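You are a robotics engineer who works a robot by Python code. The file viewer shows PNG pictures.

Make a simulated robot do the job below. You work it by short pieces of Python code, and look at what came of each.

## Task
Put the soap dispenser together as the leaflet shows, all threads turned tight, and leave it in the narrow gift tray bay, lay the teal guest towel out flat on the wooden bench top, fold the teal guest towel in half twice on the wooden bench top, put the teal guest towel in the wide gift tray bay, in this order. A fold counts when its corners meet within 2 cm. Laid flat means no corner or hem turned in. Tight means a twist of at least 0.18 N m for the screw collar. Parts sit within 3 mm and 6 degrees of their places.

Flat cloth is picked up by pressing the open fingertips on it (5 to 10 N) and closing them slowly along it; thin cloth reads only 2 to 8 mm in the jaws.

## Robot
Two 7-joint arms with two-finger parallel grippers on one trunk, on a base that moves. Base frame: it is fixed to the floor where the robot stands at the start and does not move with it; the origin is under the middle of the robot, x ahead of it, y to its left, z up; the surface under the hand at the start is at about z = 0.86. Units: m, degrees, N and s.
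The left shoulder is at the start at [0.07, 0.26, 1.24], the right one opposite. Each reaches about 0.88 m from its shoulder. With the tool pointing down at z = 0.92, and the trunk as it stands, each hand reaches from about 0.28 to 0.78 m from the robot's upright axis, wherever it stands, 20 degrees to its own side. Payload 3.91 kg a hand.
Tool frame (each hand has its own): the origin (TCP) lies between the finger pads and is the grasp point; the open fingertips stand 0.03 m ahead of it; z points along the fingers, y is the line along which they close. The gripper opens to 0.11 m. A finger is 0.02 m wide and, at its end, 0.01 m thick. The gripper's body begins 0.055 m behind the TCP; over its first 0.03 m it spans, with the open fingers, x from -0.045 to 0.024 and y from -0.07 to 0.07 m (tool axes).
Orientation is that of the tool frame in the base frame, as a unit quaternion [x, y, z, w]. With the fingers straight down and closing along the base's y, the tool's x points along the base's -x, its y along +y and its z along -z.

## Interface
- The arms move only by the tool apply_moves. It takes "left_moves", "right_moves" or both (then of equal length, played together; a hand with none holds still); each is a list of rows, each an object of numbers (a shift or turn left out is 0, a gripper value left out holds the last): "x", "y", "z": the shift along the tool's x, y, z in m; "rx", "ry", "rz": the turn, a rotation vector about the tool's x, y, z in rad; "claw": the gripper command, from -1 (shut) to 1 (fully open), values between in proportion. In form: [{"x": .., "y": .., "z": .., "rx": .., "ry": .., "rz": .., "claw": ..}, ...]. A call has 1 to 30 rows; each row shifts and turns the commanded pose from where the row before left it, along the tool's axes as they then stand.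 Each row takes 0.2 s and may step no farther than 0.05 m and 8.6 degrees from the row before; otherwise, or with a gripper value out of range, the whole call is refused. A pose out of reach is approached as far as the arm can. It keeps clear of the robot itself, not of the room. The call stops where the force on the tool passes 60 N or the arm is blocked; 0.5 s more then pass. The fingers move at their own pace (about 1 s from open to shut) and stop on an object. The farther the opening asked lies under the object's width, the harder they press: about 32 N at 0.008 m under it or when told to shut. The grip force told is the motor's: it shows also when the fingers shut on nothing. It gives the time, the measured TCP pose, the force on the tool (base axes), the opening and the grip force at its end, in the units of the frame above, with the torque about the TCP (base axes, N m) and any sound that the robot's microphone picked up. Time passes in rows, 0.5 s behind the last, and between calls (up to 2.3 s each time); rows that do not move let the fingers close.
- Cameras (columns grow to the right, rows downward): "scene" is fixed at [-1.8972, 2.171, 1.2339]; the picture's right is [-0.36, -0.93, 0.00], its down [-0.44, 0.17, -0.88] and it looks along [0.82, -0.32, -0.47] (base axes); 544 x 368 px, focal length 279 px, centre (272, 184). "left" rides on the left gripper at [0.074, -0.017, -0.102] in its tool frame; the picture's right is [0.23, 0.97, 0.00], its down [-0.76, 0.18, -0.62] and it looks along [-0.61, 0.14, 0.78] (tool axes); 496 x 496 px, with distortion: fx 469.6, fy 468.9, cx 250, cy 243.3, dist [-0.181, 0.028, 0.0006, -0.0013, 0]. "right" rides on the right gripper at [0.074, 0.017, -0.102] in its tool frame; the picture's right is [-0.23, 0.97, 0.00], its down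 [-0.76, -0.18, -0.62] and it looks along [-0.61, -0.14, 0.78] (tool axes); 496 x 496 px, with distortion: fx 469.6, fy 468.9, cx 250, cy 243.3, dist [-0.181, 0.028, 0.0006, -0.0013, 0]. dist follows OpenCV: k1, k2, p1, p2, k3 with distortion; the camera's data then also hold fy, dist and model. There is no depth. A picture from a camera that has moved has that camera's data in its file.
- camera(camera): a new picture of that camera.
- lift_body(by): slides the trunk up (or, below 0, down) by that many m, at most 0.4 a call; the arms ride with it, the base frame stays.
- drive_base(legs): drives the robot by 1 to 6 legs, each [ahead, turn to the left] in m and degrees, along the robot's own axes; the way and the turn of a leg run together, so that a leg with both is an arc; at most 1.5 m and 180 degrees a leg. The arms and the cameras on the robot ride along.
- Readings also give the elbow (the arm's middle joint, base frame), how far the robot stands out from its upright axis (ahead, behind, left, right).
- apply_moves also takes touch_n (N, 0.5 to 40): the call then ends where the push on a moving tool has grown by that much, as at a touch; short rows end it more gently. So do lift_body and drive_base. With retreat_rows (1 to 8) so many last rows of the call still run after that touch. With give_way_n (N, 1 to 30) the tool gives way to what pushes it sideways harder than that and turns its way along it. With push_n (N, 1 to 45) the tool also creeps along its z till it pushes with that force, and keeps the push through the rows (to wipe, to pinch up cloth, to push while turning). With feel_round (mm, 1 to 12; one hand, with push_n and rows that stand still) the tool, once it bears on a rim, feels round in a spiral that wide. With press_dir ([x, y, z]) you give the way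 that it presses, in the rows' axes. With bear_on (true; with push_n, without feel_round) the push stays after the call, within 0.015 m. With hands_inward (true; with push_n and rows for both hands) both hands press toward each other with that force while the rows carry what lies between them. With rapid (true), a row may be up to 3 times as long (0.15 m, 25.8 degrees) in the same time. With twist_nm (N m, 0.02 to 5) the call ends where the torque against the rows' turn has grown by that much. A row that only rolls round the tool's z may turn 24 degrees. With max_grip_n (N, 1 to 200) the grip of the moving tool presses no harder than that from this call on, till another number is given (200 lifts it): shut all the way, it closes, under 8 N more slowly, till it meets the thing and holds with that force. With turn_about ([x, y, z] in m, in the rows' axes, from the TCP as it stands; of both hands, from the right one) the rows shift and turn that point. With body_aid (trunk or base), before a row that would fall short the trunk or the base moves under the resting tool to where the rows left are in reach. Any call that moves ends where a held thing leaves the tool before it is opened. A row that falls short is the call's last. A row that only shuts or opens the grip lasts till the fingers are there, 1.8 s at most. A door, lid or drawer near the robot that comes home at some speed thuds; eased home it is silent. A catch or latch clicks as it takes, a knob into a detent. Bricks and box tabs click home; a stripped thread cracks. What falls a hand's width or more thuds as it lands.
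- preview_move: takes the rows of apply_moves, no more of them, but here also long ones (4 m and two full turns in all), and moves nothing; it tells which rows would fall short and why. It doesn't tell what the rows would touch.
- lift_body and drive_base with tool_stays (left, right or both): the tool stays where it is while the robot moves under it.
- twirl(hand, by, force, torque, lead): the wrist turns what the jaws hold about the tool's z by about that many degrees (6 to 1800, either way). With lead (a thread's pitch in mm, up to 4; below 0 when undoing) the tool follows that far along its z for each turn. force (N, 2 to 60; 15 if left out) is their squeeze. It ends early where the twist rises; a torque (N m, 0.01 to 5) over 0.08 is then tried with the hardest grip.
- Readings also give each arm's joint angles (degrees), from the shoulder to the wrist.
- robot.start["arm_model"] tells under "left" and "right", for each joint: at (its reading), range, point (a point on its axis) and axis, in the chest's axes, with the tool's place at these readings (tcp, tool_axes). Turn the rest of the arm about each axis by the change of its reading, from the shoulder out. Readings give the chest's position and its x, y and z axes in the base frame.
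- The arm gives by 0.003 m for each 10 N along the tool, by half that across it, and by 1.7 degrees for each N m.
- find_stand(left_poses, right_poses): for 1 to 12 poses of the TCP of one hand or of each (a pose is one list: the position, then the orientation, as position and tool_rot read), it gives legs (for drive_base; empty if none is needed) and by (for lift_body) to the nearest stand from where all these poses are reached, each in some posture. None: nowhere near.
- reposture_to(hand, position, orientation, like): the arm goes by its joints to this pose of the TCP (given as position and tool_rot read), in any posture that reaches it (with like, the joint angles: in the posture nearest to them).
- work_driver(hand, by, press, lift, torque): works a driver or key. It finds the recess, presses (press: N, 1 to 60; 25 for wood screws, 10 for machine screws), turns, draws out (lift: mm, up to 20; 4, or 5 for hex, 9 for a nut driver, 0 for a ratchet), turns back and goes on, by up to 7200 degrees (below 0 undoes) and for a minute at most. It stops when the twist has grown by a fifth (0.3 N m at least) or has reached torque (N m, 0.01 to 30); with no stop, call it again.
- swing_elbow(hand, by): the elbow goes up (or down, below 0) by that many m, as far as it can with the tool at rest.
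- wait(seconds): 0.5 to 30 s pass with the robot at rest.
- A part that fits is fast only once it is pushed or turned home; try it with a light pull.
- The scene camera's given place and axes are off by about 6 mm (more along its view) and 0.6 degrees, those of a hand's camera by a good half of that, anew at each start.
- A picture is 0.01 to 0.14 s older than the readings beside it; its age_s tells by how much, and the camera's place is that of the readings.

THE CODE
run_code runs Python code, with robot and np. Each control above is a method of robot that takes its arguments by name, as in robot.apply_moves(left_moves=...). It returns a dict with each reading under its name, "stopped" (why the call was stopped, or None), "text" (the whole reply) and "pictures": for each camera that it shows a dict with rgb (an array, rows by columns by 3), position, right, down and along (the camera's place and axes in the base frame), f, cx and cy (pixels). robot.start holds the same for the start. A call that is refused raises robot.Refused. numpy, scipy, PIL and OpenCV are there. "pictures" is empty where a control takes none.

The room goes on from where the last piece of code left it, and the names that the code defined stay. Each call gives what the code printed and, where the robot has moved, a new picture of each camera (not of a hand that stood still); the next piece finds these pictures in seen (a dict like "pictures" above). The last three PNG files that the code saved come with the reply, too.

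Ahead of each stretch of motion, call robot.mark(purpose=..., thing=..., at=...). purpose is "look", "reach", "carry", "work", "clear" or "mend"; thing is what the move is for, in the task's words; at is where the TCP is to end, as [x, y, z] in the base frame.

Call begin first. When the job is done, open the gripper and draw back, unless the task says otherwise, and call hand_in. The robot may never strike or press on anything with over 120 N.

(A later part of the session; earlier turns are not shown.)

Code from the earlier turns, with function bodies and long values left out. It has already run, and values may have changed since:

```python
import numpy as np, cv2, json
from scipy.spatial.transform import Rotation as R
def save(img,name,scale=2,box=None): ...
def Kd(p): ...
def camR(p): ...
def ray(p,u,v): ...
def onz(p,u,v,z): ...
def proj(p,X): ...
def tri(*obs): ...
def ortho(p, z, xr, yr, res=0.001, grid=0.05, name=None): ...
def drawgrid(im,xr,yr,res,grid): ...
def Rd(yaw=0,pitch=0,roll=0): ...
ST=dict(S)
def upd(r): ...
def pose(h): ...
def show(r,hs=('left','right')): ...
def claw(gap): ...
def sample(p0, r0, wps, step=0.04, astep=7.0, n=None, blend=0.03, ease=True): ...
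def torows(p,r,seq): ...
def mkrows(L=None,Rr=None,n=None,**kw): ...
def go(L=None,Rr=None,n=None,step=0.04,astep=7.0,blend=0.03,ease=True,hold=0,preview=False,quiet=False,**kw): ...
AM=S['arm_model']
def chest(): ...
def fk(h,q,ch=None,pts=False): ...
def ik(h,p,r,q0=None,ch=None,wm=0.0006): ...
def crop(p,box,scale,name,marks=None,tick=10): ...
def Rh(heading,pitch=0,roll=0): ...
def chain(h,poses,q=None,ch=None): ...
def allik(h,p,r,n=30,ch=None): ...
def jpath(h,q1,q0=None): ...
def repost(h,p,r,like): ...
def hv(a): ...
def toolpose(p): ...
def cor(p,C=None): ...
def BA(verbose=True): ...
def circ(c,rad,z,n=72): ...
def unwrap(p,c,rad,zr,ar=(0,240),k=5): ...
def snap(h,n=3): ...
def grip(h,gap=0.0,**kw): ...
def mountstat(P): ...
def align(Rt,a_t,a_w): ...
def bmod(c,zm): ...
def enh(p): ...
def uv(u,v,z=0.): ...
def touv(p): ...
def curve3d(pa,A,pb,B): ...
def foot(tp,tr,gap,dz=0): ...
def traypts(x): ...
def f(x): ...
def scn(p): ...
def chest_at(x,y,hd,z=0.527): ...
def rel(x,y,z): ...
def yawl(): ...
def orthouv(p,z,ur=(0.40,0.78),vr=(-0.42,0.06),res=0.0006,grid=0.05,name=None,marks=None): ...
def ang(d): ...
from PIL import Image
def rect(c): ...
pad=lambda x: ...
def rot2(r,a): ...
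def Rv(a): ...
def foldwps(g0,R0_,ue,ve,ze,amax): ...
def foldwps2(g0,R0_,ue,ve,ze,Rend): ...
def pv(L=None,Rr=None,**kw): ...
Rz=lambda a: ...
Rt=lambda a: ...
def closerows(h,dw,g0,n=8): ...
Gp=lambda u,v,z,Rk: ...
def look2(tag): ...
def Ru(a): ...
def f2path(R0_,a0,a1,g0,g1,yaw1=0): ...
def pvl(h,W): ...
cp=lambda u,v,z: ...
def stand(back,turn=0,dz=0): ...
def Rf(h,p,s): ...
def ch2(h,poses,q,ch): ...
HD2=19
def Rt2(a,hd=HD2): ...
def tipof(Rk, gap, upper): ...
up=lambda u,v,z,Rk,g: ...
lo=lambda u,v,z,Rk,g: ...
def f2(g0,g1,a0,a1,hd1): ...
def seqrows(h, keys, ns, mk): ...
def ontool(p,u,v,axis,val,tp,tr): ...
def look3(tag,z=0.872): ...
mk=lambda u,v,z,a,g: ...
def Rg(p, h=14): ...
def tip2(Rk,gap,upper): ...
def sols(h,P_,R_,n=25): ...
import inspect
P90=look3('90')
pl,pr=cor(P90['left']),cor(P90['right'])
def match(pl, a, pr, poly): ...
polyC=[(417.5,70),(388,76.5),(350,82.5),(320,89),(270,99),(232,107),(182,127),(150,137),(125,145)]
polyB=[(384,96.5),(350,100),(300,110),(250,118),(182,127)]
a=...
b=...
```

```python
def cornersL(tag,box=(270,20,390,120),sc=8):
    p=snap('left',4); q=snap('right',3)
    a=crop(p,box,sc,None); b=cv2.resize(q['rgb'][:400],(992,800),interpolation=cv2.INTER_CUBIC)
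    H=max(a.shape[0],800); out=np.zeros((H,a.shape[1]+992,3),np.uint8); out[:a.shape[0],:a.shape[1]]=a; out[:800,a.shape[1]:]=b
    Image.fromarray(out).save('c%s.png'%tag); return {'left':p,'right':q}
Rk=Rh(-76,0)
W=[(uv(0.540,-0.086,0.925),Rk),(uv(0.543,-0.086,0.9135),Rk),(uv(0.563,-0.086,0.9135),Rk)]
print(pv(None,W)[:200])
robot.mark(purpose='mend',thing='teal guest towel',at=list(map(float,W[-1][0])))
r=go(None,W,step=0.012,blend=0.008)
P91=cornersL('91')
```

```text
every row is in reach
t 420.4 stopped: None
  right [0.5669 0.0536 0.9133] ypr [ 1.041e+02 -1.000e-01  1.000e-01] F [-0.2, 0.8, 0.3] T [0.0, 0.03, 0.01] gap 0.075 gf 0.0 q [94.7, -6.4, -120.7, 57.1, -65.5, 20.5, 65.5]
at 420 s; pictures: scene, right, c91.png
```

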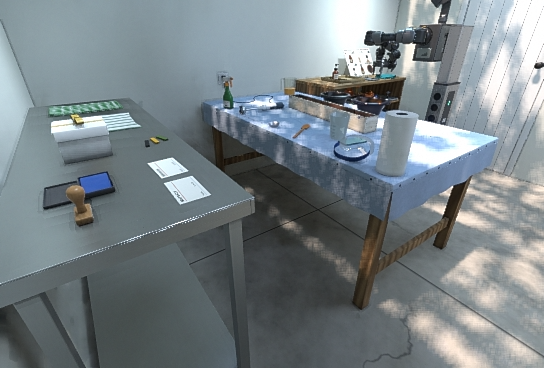

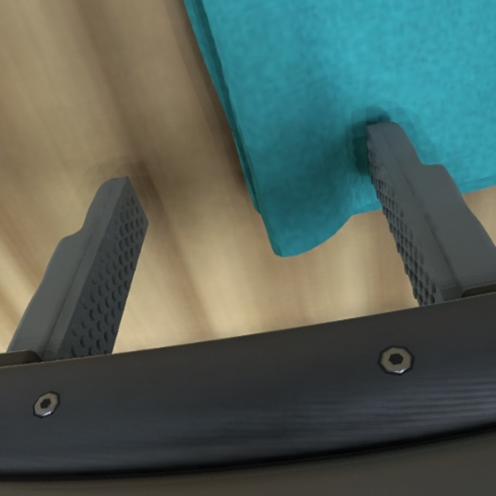

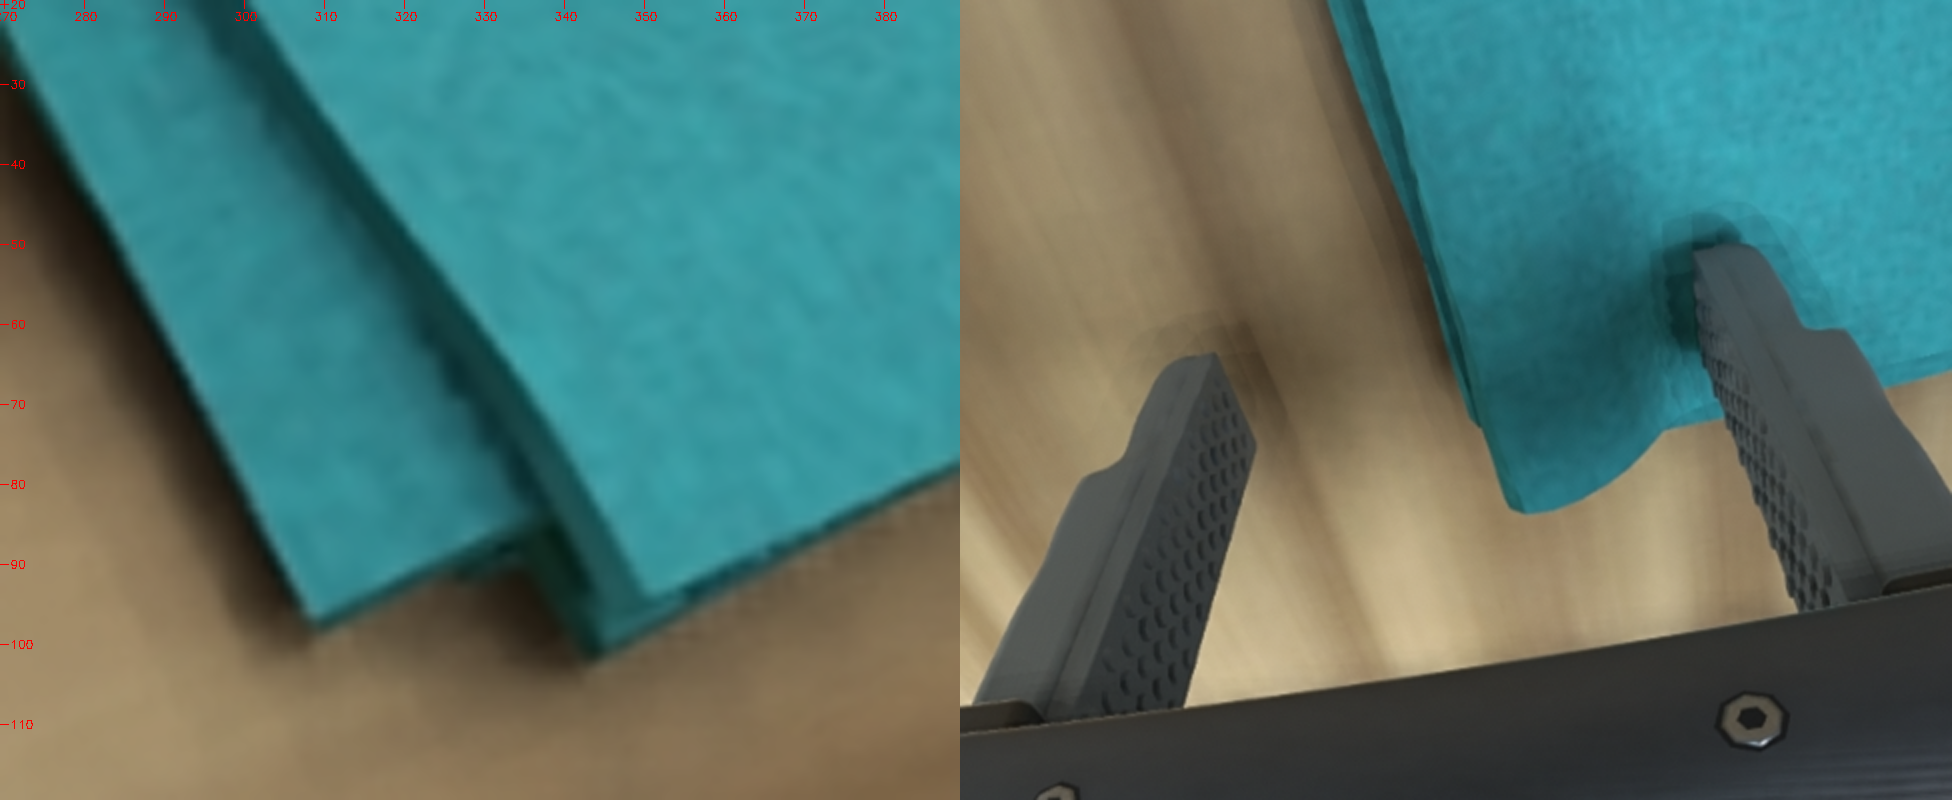

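```python
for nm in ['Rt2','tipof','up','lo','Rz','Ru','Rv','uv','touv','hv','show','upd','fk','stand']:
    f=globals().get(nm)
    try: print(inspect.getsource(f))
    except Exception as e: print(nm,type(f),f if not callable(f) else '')
print(AM['right']['range'])
for hd in (-166,-121,-76,-31,14,59,104):
    print(hd, ik('right',uv(0.50,-0.14,0.91),Rh(hd,0)), ik('right',uv(0.53,-0.32,0.91),Rh(hd,0)))
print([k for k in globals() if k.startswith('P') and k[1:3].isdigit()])
```

```text
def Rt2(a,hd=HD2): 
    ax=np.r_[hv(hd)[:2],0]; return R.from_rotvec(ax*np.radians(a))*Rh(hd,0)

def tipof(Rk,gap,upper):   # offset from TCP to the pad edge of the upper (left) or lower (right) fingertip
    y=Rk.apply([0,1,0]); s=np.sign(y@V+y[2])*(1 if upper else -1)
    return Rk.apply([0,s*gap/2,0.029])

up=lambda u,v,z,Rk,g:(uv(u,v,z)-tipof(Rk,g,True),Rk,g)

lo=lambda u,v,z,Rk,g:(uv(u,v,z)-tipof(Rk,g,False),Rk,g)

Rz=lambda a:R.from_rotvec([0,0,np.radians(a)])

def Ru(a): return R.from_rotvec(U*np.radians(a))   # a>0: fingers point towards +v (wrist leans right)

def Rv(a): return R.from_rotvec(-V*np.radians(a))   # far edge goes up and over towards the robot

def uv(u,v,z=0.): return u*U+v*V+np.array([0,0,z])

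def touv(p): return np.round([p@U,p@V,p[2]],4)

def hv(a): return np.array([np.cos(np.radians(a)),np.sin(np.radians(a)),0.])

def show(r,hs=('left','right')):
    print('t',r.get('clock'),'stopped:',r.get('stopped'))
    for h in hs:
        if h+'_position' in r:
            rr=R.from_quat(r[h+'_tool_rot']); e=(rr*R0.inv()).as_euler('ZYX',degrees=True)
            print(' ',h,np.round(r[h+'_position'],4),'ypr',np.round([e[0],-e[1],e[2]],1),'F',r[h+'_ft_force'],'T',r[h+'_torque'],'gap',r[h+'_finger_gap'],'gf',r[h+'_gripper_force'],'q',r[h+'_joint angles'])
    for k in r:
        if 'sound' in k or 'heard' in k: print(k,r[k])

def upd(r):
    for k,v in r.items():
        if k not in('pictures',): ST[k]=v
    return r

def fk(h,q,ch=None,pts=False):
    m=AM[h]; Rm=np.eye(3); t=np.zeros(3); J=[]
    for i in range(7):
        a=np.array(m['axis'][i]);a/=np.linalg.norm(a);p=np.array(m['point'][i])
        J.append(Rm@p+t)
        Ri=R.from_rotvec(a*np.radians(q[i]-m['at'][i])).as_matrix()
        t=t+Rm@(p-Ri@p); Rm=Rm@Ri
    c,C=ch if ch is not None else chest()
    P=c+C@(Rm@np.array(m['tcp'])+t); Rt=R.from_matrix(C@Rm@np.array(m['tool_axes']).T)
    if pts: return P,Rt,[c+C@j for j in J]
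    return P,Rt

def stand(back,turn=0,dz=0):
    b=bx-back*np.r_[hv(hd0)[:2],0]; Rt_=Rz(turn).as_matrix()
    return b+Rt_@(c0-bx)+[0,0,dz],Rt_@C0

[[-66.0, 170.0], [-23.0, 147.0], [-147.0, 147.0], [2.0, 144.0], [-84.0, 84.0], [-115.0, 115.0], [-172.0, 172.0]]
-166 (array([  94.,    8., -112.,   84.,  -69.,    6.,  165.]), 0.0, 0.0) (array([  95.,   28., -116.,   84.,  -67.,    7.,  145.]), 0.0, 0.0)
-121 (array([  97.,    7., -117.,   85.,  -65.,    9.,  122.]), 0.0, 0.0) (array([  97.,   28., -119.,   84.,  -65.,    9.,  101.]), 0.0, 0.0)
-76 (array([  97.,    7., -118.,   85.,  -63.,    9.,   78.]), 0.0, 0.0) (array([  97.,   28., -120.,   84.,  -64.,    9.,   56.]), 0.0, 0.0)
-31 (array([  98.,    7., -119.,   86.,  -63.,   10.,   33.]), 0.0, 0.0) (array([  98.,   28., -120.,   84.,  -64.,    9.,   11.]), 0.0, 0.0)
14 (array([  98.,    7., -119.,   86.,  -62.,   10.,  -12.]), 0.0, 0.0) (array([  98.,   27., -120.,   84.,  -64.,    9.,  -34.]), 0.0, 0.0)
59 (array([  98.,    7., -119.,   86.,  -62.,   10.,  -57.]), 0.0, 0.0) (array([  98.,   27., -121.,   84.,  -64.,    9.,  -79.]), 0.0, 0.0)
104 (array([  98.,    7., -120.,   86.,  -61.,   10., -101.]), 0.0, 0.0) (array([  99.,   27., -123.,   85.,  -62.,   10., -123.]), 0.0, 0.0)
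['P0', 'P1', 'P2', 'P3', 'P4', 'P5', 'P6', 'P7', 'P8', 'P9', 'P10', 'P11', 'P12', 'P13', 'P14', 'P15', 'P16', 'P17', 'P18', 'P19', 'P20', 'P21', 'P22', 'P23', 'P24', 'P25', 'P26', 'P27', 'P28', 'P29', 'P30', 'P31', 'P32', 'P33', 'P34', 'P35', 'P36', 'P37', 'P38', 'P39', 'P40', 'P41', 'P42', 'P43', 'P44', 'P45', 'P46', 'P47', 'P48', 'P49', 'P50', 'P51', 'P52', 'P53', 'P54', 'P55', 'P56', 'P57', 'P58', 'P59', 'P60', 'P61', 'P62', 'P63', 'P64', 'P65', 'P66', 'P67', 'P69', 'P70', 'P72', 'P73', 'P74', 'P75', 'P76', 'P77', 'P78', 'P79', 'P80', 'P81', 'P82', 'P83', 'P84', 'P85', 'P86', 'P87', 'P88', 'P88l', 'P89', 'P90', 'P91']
at 420 s; pictures: none, as the robot has not moved
```

```python
print('HD2',HD2)
def tcp_from_cam(p,h):
    s=1 if h=='right' else -1
    Ct=np.array([[-0.23*s,0.97,0],[-0.76,-0.18*s,-0.62],[-0.61,-0.14*s,0.78]]).T
    Rm=camR(p)@np.linalg.inv(Ct); Rr=R.from_matrix(Rm)
    return np.array(p['position'])-Rr.apply([0.074,0.017*s,-0.102]),Rr
ims=[]
for k in range(72,90):
    P=globals().get('P%d'%k)
    if not isinstance(P,dict): continue
    items=[(h,P[h]) for h in ('left','right') if h in P] if 'rgb' not in P else [(P.get('h','right'),P)]
    for h,p in items:
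        t,Rr=tcp_from_cam(p,h); z=Rr.apply([0,0,1]); x=Rr.apply([1,0,0])
        print(k,h,touv(t),'z',touv(z).round(2),'x',touv(x).round(2))
        im=cv2.resize(p['rgb'][:380],(330,253)); im=np.ascontiguousarray(im); cv2.putText(im,'%d%s'%(k,h[0]),(5,20),0,0.7,(255,0,0),2); ims.append(im)
ims=ims[:30]
while len(ims)%6: ims.append(np.zeros_like(ims[0]))
Image.fromarray(np.vstack([np.hstack(ims[i:i+6]) for i in range(0,len(ims),6)])).save('m.png')
```

```text
HD2 19
72 left [ 0.6779 -0.0018  1.077 ] z [ 0.  0. -1.] x [0.67 0.74 0.  ]
72 right [ 0.6977 -0.3706  1.0795] z [-0.01 -0.01 -1.  ] x [ 0.72 -0.7  -0.  ]
73 left [ 0.6706 -0.0225  0.9175] z [-0.01 -0.   -1.  ] x [ 0.69  0.73 -0.01]
73 right [ 0.6866 -0.3399  0.9149] z [ 0.01  0.   -1.  ] x [ 0.81 -0.59  0.  ]
74 left [ 0.6691 -0.0304  0.8927] z [ 0. -0. -1.] x [0.68 0.73 0.  ]
74 right [ 0.6876 -0.3358  0.8932] z [ 0.01  0.   -1.  ] x [ 0.81 -0.59  0.  ]
75 left [ 0.4609 -0.0434  0.9029] z [ 0.64 -0.65 -0.42] x [ 0.29 -0.3   0.91]
75 right [ 0.4676 -0.3521  0.9028] z [ 0.65  0.64 -0.42] x [0.3  0.29 0.91]
76 left [ 0.4787 -0.0431  0.9056] z [ 0.64 -0.64 -0.42] x [ 0.29 -0.3   0.91]
76 right [ 0.4429 -0.3783  0.8992] z [ 0.64  0.64 -0.43] x [0.3 0.3 0.9]
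77 left [ 0.4734 -0.0253  0.9814] z [ 0.58 -0.58 -0.57] x [ 0.4  -0.41  0.82]
77 right [ 0.4456 -0.3822  0.9858] z [ 0.48  0.53 -0.7 ] x [0.47 0.52 0.71]
78 left [ 0.3474 -0.022   0.9818] z [ 0.58 -0.58 -0.57] x [ 0.4  -0.4   0.82]
78 right [ 0.3192 -0.3801  0.9868] z [ 0.48  0.53 -0.7 ] x [0.47 0.52 0.71]
79 left [ 0.4878 -0.0439  0.8976] z [ 0.46 -0.34 -0.82] x [ 0.66 -0.48  0.58]
79 right [ 0.5156 -0.3913  0.9675] z [-0.    0.42 -0.91] x [0.99 0.1  0.04]
80 left [ 0.4998 -0.0442  0.8968] z [ 0.46 -0.34 -0.82] x [ 0.66 -0.48  0.58]
81 left [ 4.28e-01 -8.00e-04  9.76e-01] z [ 0.54 -0.4  -0.74] x [ 0.6  -0.44  0.67]
82 left [ 0.4459 -0.0373  0.8937] z [-0.  0. -1.] x [ 1.   -0.04 -0.  ]
83 left [0.3863 0.0291 0.9639] z [ 0.6  -0.44 -0.67] x [ 0.54 -0.4   0.75]
84 left [0.3859 0.0289 0.9641] z [ 0.6  -0.44 -0.66] x [ 0.54 -0.39  0.75]
84 right [ 0.5229 -0.4434  0.8495] z [-0.06  0.71 -0.7 ] x [ 1.    0.09 -0.  ]
85 right [ 0.5222 -0.4185  0.8838] z [-0.07  0.85 -0.53] x [1.   0.08 0.  ]
86 left [0.3862 0.0289 0.9639] z [ 0.6  -0.44 -0.67] x [ 0.54 -0.39  0.75]
86 right [ 0.505  -0.0871  0.9189] z [-0.01 -0.37 -0.93] x [ 1.   -0.03 -0.  ]
87 left [0.3856 0.029  0.9638] z [ 0.6  -0.44 -0.67] x [ 0.54 -0.39  0.75]
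87 right [ 0.5218 -0.1489  1.0226] z [ 0.01  0.14 -0.99] x [ 1.   -0.04  0.  ]
88 left [0.3856 0.0295 0.9638] z [ 0.6  -0.44 -0.67] x [ 0.54 -0.39  0.75]
88 right [ 0.5069 -0.0578  0.8965] z [ 0.  0. -1.] x [ 0.07 -1.   -0.  ]
89 left [0.3857 0.0295 0.9637] z [ 0.6  -0.44 -0.67] x [ 0.54 -0.39  0.75]
89 right [ 0.5055 -0.065   0.9712] z [ 0.  0. -1.] x [ 0.07 -1.   -0.  ]
at 420 s; pictures: m.png
```

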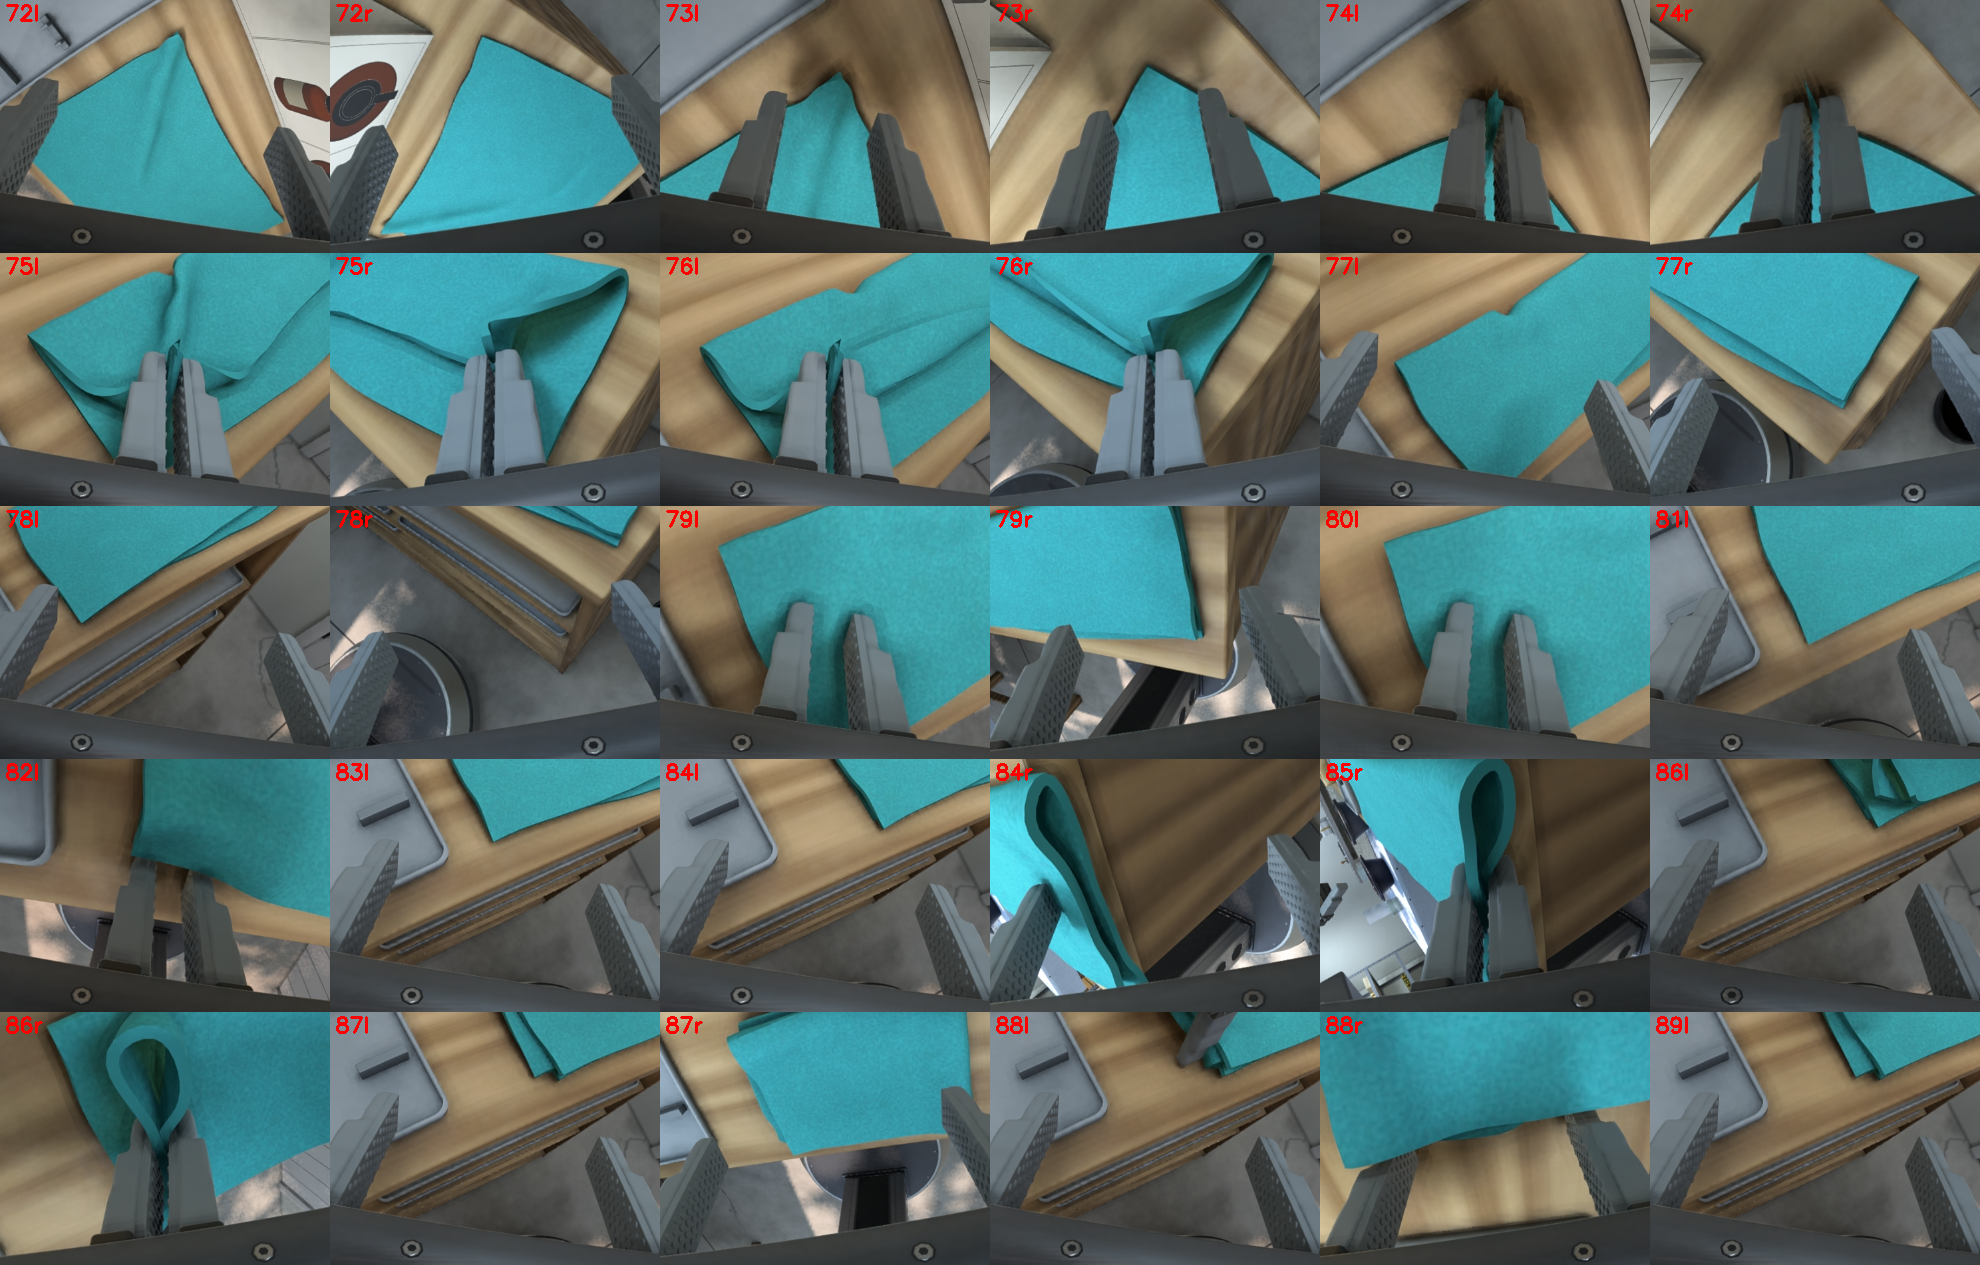

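```python
R1=Rh(-121,0)
W=[(uv(0.558,-0.088,0.945),Rh(-78,0),0.07),(uv(0.497,-0.148,0.945),R1,0.07),(uv(0.497,-0.148,0.918),R1,0.07)]
print(pv(None,W)[:100])
robot.mark(purpose='mend',thing='teal guest towel',at=list(map(float,uv(0.497,-0.148,0.905))))
r=go(None,W,step=0.03,blend=0.015)
r=go(None,[(uv(0.497,-0.148,0.900),R1)],n=5,ease=False,touch_n=2.5)
P92=cornersL('92')
```

```text
every row is in reach
t 422.9 stopped: None
  right [ 0.5177 -0.0239  0.9178] ypr [58.8 -0.2 -0.1] F [-0.5, -0.1, 0.3] T [0.02, -0.02, -0.02] gap 0.0701 gf 0.3 q [96.2, 9.7, -114.1, 87.2, -67.5, 7.1, 121.9]
t 424.4 stopped: stopped in row 5 (right hand): the force on the tool changed by as much as was asked; the commanded pose now lies on the row's line, as far along as the tool got
  right [ 0.5183 -0.0244  0.9073] ypr [58.8 -0.2 -0.1] F [0.2, 0.9, 2.4] T [0.0, -0.02, -0.01] gap 0.0701 gf 0.6 q [94.9, 9.5, -114.4, 86.2, -67.0, 6.4, 121.2]
at 424 s; pictures: scene, right, c92.png
```

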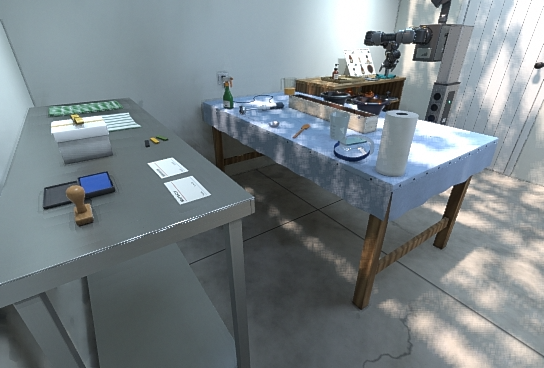

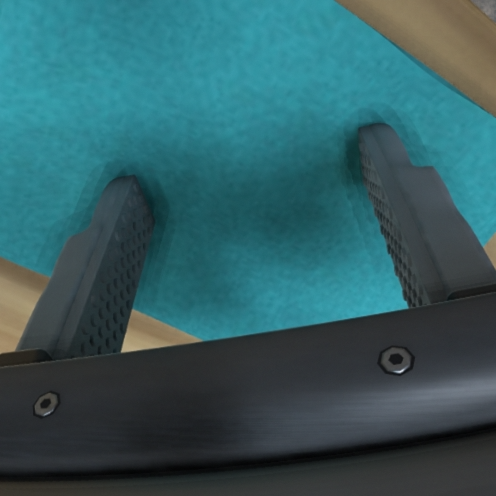

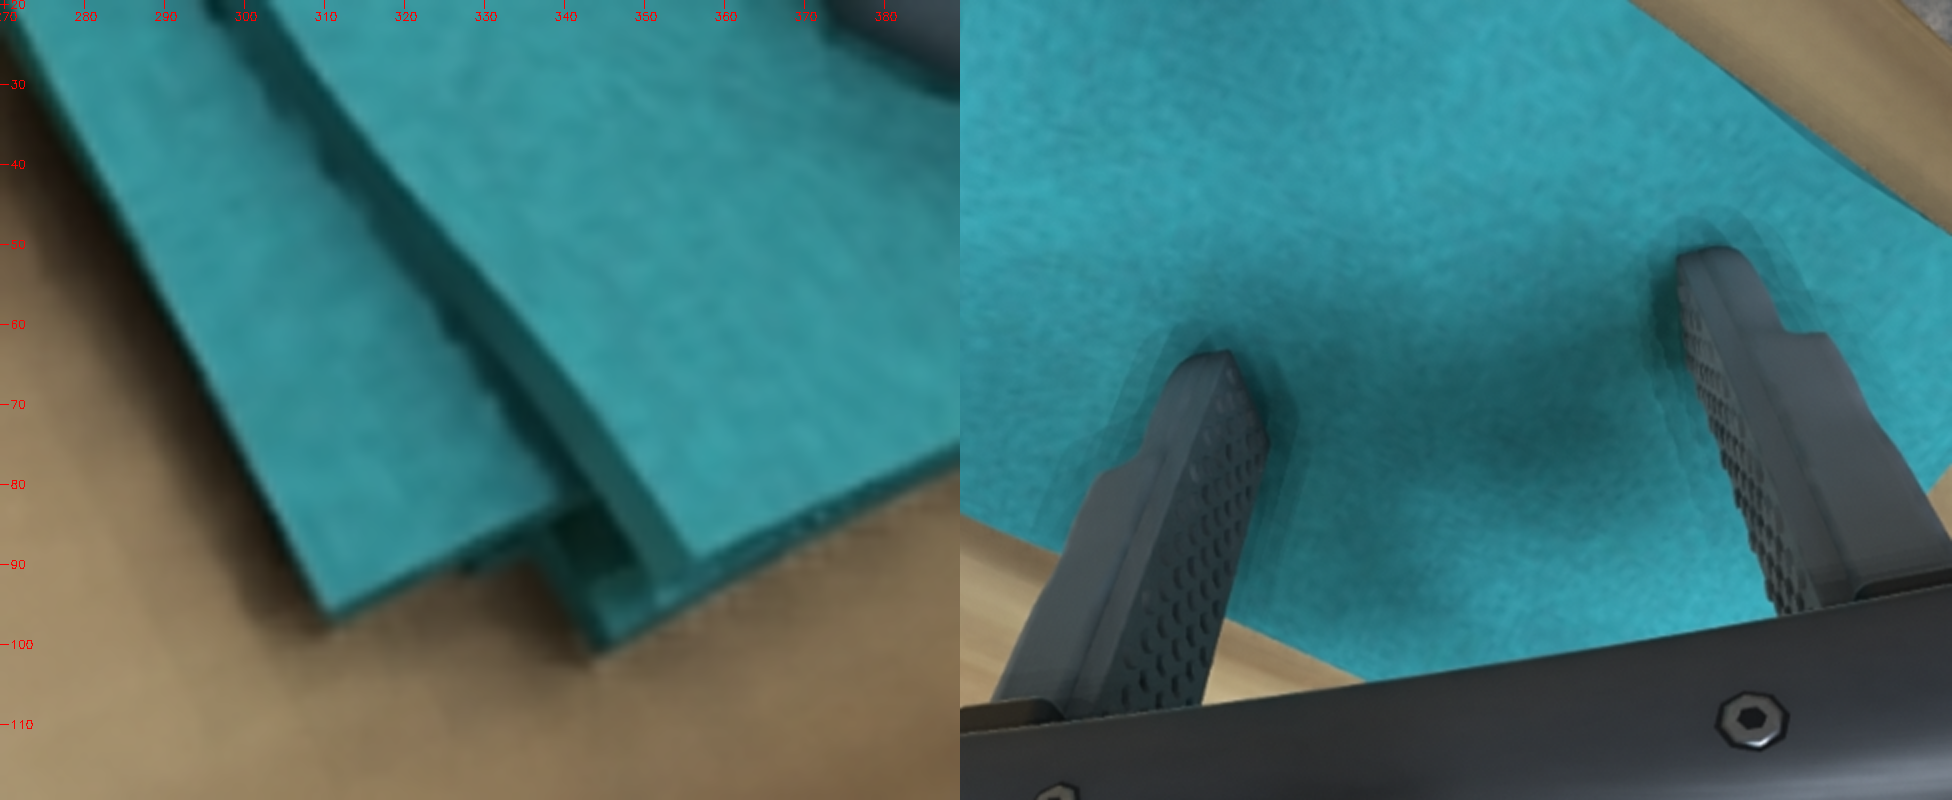

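```python
p0,r0=pose('right'); z0=p0[2]
N=25
w=np.ones(N); w[0]=.55; w[-1]=.45; S=np.cumsum(w)/w.sum()
seq=[]
for s in S:
    su=min(1,s/0.4); su=su*su*(3-2*su)
    seq.append((uv(0.497+0.033*su,-0.148-0.163*s,z0),Rh(-121+180*s,0),None))
rows=torows(p0,r0,seq)
print(robot.preview_move(right_moves=rows)['text'][:100])
robot.mark(purpose='mend',thing='teal guest towel',at=list(map(float,seq[-1][0])))
r=upd(robot.apply_moves(right_moves=rows,push_n=4)); show(r,['right']); print(touv(pose('right')[0]))
```

```text
every row is in reach
t 429.9 stopped: None
  right [ 0.5893 -0.1729  0.9053] ypr [-1.206e+02 -3.000e-01 -1.000e-01] F [-1.1, -0.4, 4.1] T [0.03, 0.02, -0.09] gap 0.07 gf 0.0 q [108.3, 17.7, -147.8, 88.3, -38.0, 18.7, -65.9]
[ 0.53   -0.3103  0.9053]
at 430 s; pictures: scene, right
```

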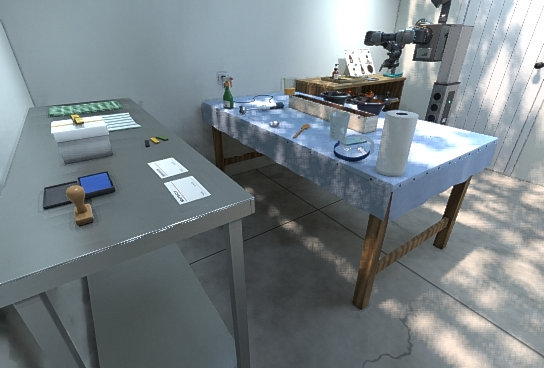

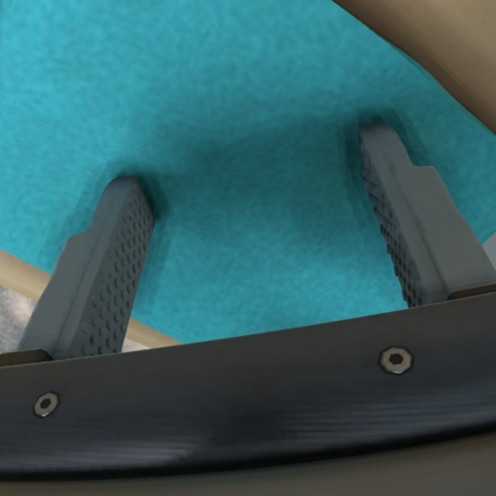

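```python
W=[(uv(0.53,-0.312,0.94),Rh(57,0)),(uv(0.545,-0.40,0.955),Rt2(22,14),0.06)]
print(pv(None,W)[:100])
robot.mark(purpose='reach',thing='teal guest towel',at=list(map(float,W[-1][0])))
r=go(None,W,step=0.03,blend=0.015)
P93=snap('right',4)
a=orthouv(cor(P93),0.872,ur=(0.42,0.66),vr=(-0.20,-0.46),res=0.0003,grid=0.02)
b=cv2.resize(P93['rgb'][:400],(992,800),interpolation=cv2.INTER_CUBIC)
Image.fromarray(np.hstack([a[:800],b])).save('o93.png')
```

```text
every row is in reach
t 432.3 stopped: None
  right [ 0.6256 -0.2566  0.9537] ypr [-166.2   -0.2  -22. ] F [-0.2, -0.5, 0.5] T [0.03, 0.04, -0.03] gap 0.0598 gf 0.1 q [100.6, 42.7, -120.8, 76.5, -54.7, 30.7, -51.4]
Traceback (most recent call last):
  File "code180", line 6, in <module>
    a=orthouv(cor(P93),0.872,ur=(0.42,0.66),vr=(-0.20,-0.46),res=0.0003,grid=0.02)
  File "code101", line 8, in orthouv
    im=np.ascontiguousarray(cv2.remap(p['rgb'],q[:,0].reshape(Ug.shape),q[:,1].reshape(Ug.shape),cv2.INTER_CUBIC))
                            ~~~~~~~~~^^^^^^^^^^^^^^^^^^^^^^^^^^^^^^^^^^^^^^^^^^^^^^^^^^^^^^^^^^^^^^^^^^^^^^^^^^^^
cv2.error: OpenCV(4.12.0) /io/opencv/modules/imgproc/src/imgwarp.cpp:1703: error: (-215:Assertion failed) !_map1.empty() in function 'remap'
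at 432 s; pictures: scene, right
```

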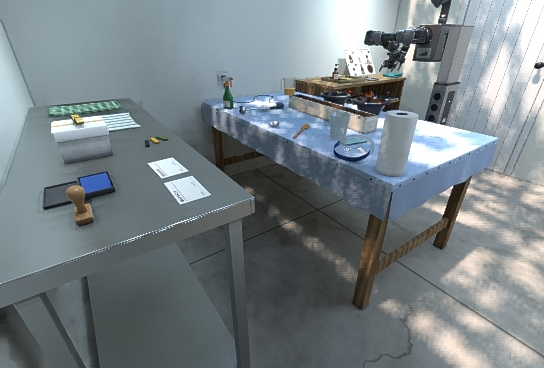

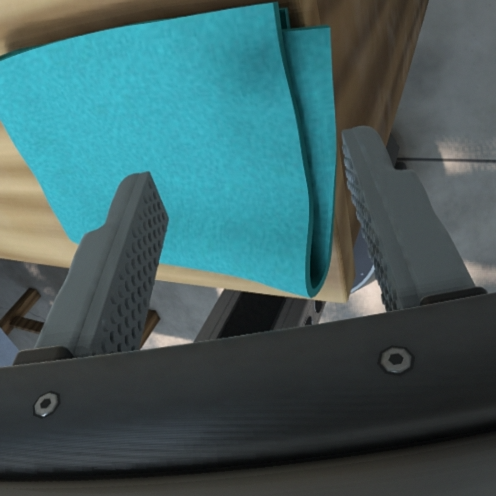

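```python
a=orthouv(cor(P93),0.870,ur=(0.40,0.64),vr=(-0.46,-0.20),res=0.0003,grid=0.02)
b=crop(enh(P93),(230,0,380,310),2.58,None) if False else cv2.resize(P93['rgb'][:400],(992,800),interpolation=cv2.INTER_CUBIC)
Image.fromarray(np.hstack([a[:800],b])).save('o93.png')
c=crop(enh(P93),(240,0,370,110),8,'c93.png')
p=cor(P93); print(touv(p['position']))
for nm,px,z in [('B',(330,28),0.868),('C',(277,3),0.881),('Bmid',(335,130),0.872),('Bm2',(333,200),0.876),('crease',(313,297),0.895),('benchcorner',(346,302),0.861),('benchedge',(337,150),0.861)]:
    print(nm,touv(onz(p,*px,z)))
```

```text
[ 0.6177 -0.4538  1.041 ]
B [ 0.572  -0.4045  0.868 ]
C [ 0.5863 -0.391   0.881 ]
Bmid [ 0.5315 -0.4014  0.872 ]
Bm2 [ 0.4991 -0.3971  0.876 ]
crease [ 0.4549 -0.3864  0.895 ]
benchcorner [ 0.416  -0.3907  0.861 ]
benchedge [ 0.5159 -0.3975  0.861 ]
at 432 s; pictures: o93.png, c93.png
```

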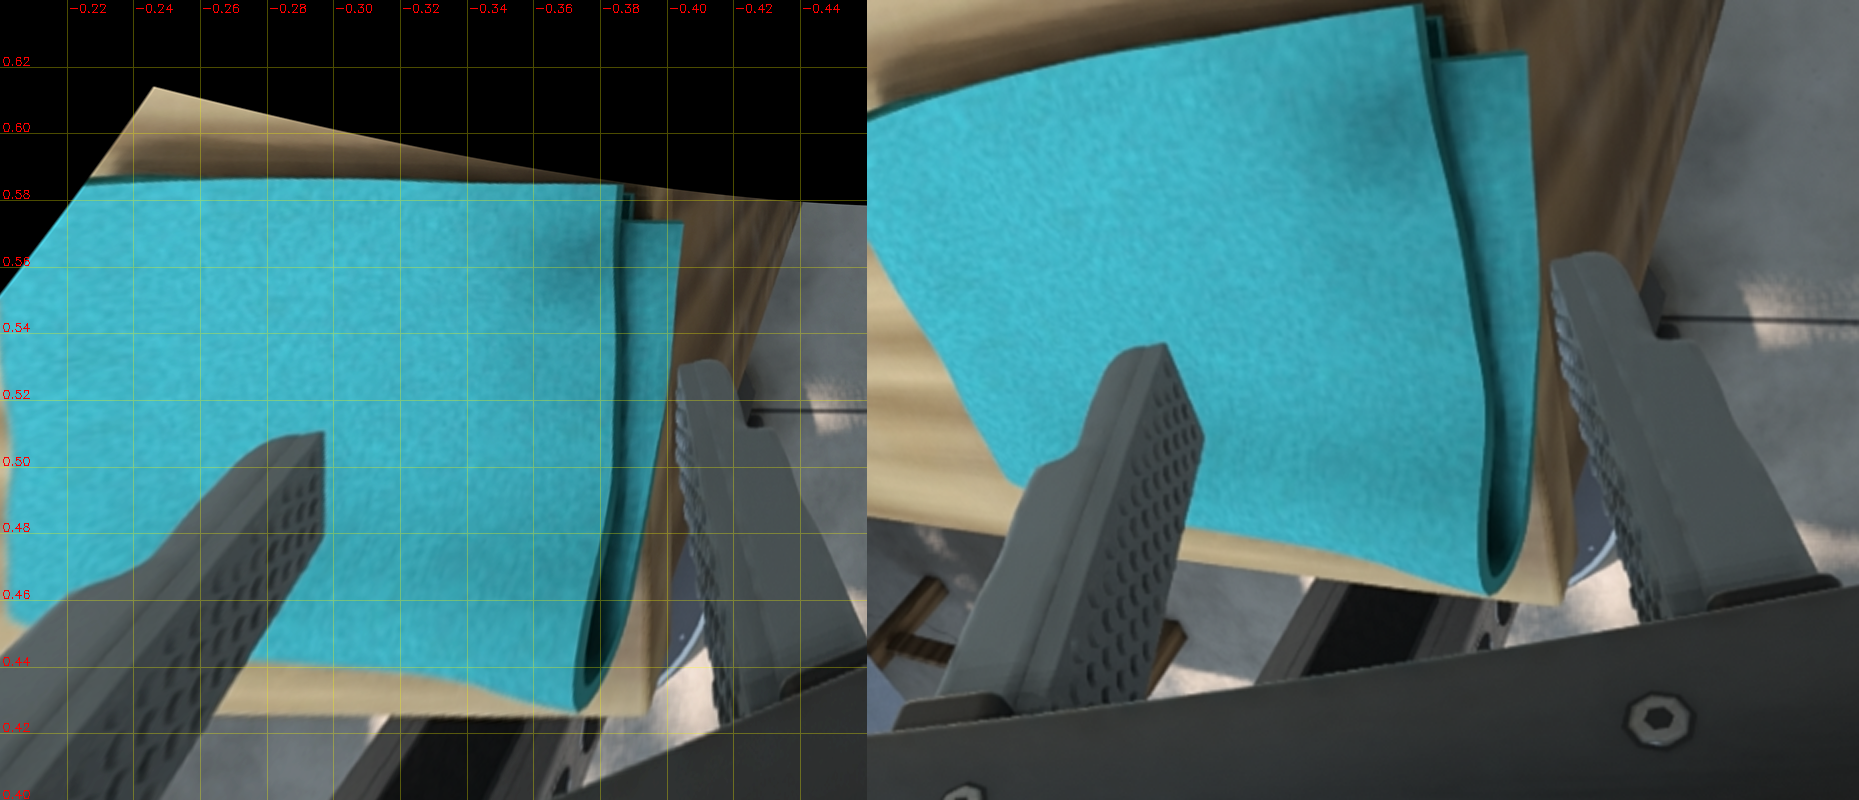

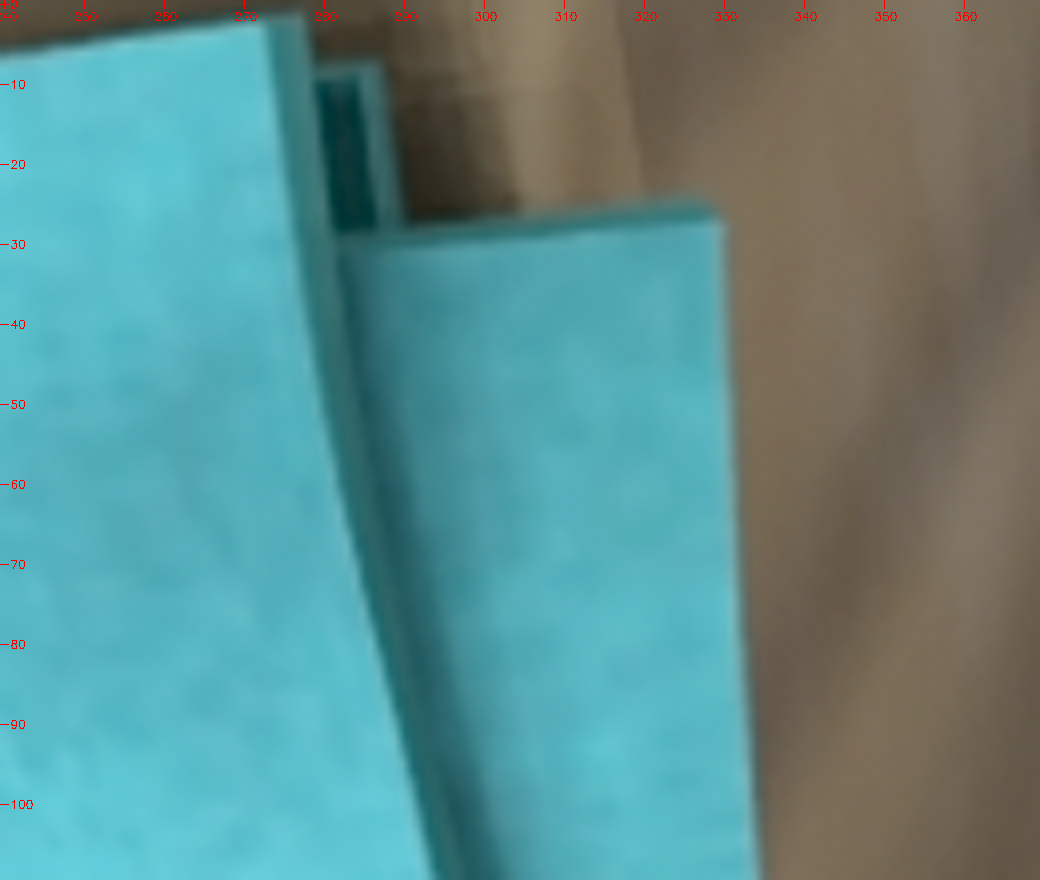

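```python
p=cor(P93); print([touv(onz(p,*px,0.861)) for px in [(317,3),(319.5,22)]])
Rk=Rt2(58,14)
W=[lo(0.535,-0.424,0.878,Rt2(54,14),0.05),lo(0.535,-0.414,0.856,Rk,0.05),lo(0.535,-0.396,0.857,Rk,0.05)]
print(pv(None,W)[:100])
robot.mark(purpose='reach',thing='teal guest towel',at=list(map(float,lo(0.535,-0.386,0.893,Rk,0.05)[0])))
r=go(None,W,step=0.016,blend=0.006)
P94=snap('right',4)
def tipuv(h='right',upper=False):
    p,rr=pose(h); return touv(p+tipof(rr,ST[h+'_finger_gap'],upper))
print(tipuv())
Image.fromarray(cv2.resize(enh(P94)['rgb'][:400],(1488,1200),interpolation=cv2.INTER_CUBIC)).save('c94.png')
```

```text
[array([ 0.5803, -0.399 ,  0.861 ]), array([ 0.5729, -0.3987,  0.861 ])]
every row is in reach
t 434.5 stopped: None
  right [ 0.6179 -0.2668  0.8932] ypr [-1.658e+02  1.000e-01 -5.800e+01] F [-0.2, -0.4, 0.0] T [0.03, 0.01, 0.02] gap 0.0498 gf 0.0 q [78.1, 45.5, -111.3, 54.1, -36.5, 65.5, -61.5]
[ 0.5349 -0.397   0.8567]
at 434 s; pictures: scene, right, c94.png
```

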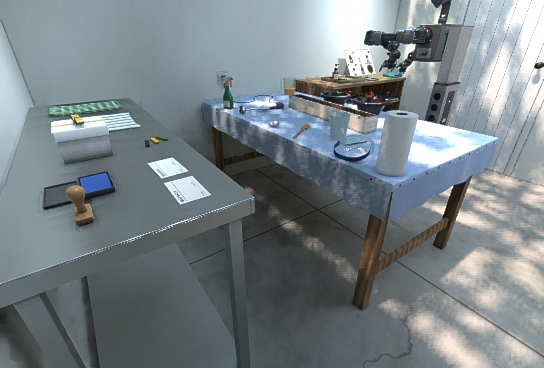

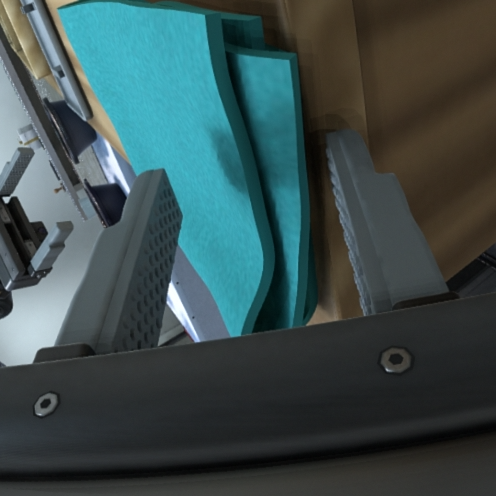

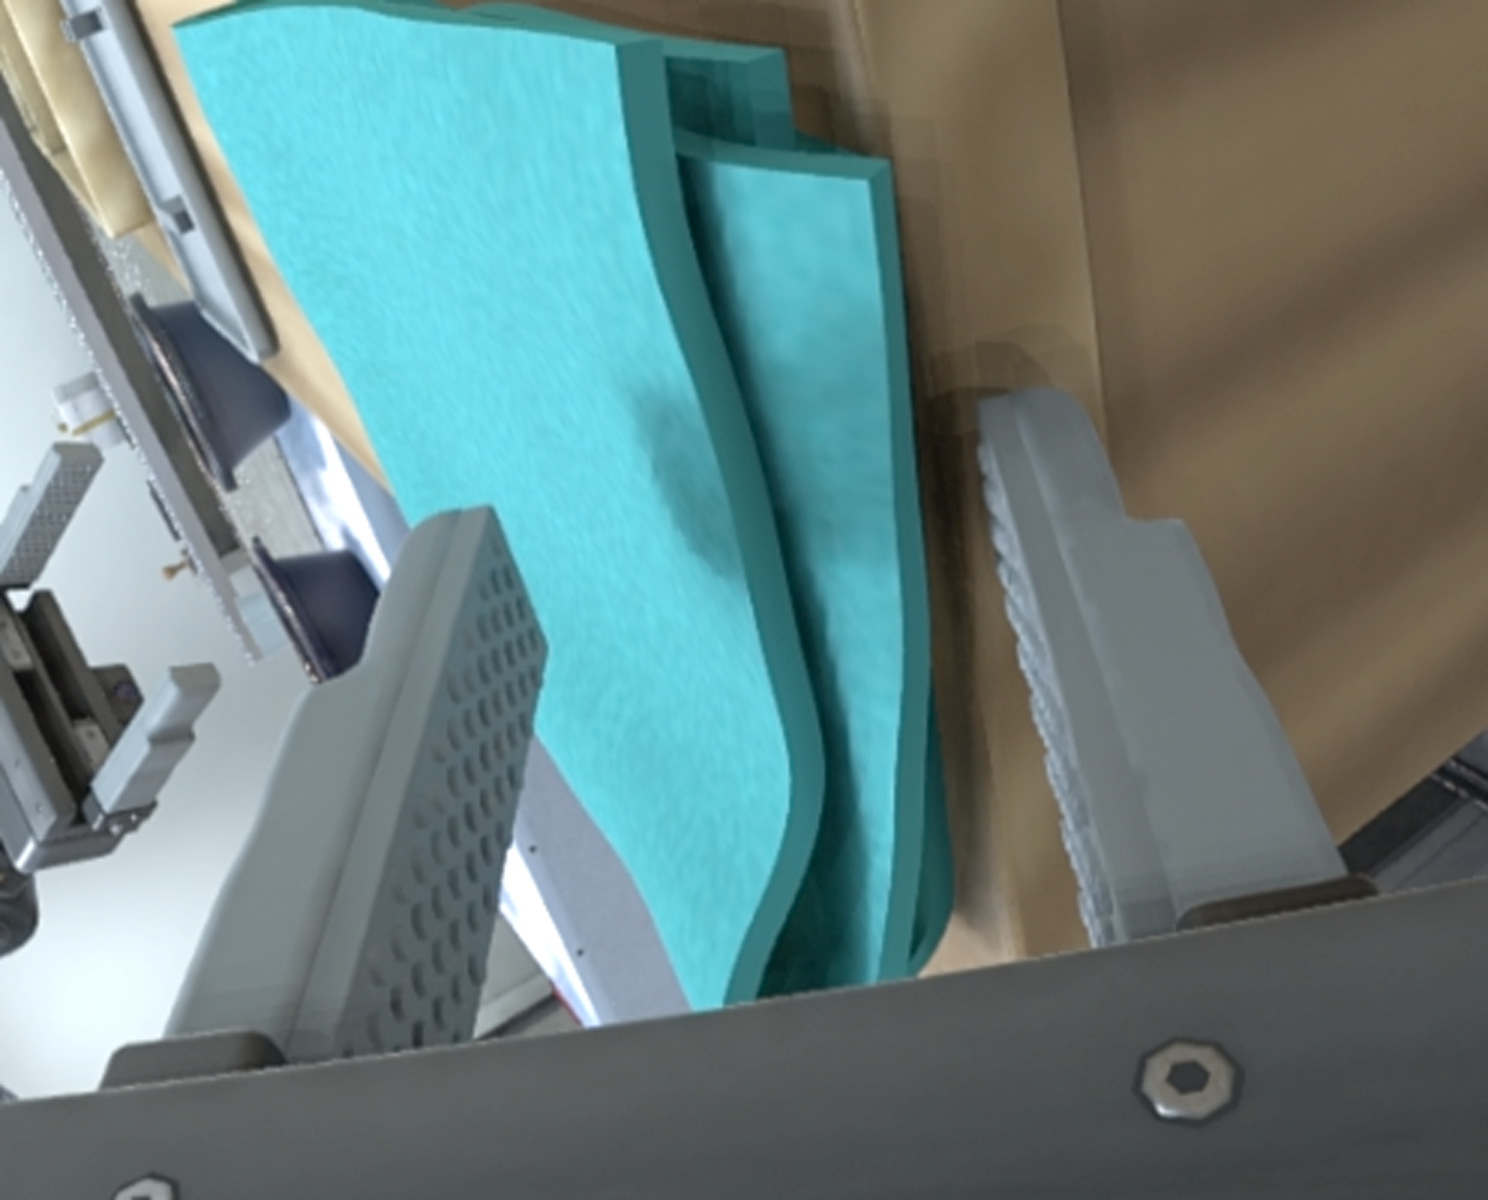

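```python
p3,p4=cor(P93),cor(P94); print(touv(p4['position']))
f3=lambda x,y:((x+.5)/3-.5,(y+.5)/3-.5)
for nm,a,b in [('Btop',(329,27),f3(869,180)),('Ctop',(273,2.5),f3(615,43)),('Atop',(284.5,9),f3(766,60))]:
    X,e=tri((p3,*a),(p4,*b)); print(nm,touv(X),e)
polyB=[f3(*q) for q in [(869,180),(882,330),(895,520),(902,650),(893,820),(878,980)]]
for a in [(331,70),(334,110),(335,140),(334,175),(331,210)]: print('B',a,match(p3,a,p4,polyB))
polyC=[f3(*q) for q in [(615,43),(632,220),(680,370),(735,520),(775,680),(788,790),(725,1000)]]
for a in [(278,40),(287,80),(295,110),(302,150),(308,200)]: print('C',a,match(p3,a,p4,polyC))
for q in [(860,20),(885,130),(1020,940)]: print('edge',touv(onz(p4,*f3(*q),0.861)))
```

```text
[ 0.609  -0.5033  0.933 ]
Btop [ 0.5728 -0.4048  0.87  ] [0.0002, 0.0002]
Ctop [ 0.5871 -0.3902  0.8824] [0.0001, 0.0001]
Atop [ 0.581  -0.3882  0.8677] [0.0001, 0.0001]
B (331, 70) (np.float64(2.3857902341098267e-05), array([ 0.5567, -0.4032,  0.871 ]), array([294., 117.]))
B (334, 110) (np.float64(7.269253876025704e-05), array([ 0.5408, -0.4024,  0.8727]), array([298., 169.]))
B (335, 140) (np.float64(5.4306741544985937e-05), array([ 0.5279, -0.4014,  0.8739]), array([300., 206.]))
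B (334, 175) (np.float64(5.428168928184987e-06), array([ 0.5123, -0.3993,  0.876 ]), array([299., 245.]))
B (331, 210) (np.float64(4.777802523028231e-06), array([ 0.4952, -0.3962,  0.8782]), array([297., 281.]))
C (278, 40) (np.float64(2.9165379924523773e-05), array([ 0.5743, -0.3901,  0.885 ]), array([210.,  66.]))
C (287, 80) (np.float64(9.238359334551616e-06), array([ 0.5592, -0.3904,  0.8851]), array([225., 118.]))
C (295, 110) (np.float64(1.572117171136376e-06), array([ 0.5468, -0.3908,  0.8844]), array([238., 156.]))
C (302, 150) (np.float64(4.705257941864053e-05), array([ 0.5292, -0.3903,  0.884 ]), array([252., 204.]))
C (308, 200) (np.float64(2.317465177256955e-05), array([ 0.5058, -0.3894,  0.8858]), array([262., 261.]))
edge [ 0.5829 -0.3943  0.861 ]
edge [ 0.5728 -0.3949  0.861 ]
edge [ 0.4627 -0.3939  0.861 ]
at 434 s; pictures: none, as the robot has not moved
```

```python
W=[lo(0.535,-0.3945,0.866,Rk,0.05),lo(0.535,-0.392,0.874,Rk,0.05),lo(0.535,-0.386,0.892,Rk,0.05)]
r=go(None,W,step=0.008,blend=0.003)
P95=snap('right',4); print(tipuv())
Image.fromarray(cv2.resize(enh(P95)['rgb'][:400],(1240,1000),interpolation=cv2.INTER_CUBIC)).save('c95.png')
```

```text
t 436.0 stopped: None
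  right [ 0.6157 -0.2558  0.9263] ypr [-166.4    0.2  -58.1] F [0.0, -0.2, 0.2] T [0.01, -0.05, -0.04] gap 0.0502 gf 0.0 q [81.3, 48.5, -108.3, 61.3, -39.3, 61.2, -58.8]
[ 0.5355 -0.3858  0.8897]
at 436 s; pictures: scene, right, c95.png
```

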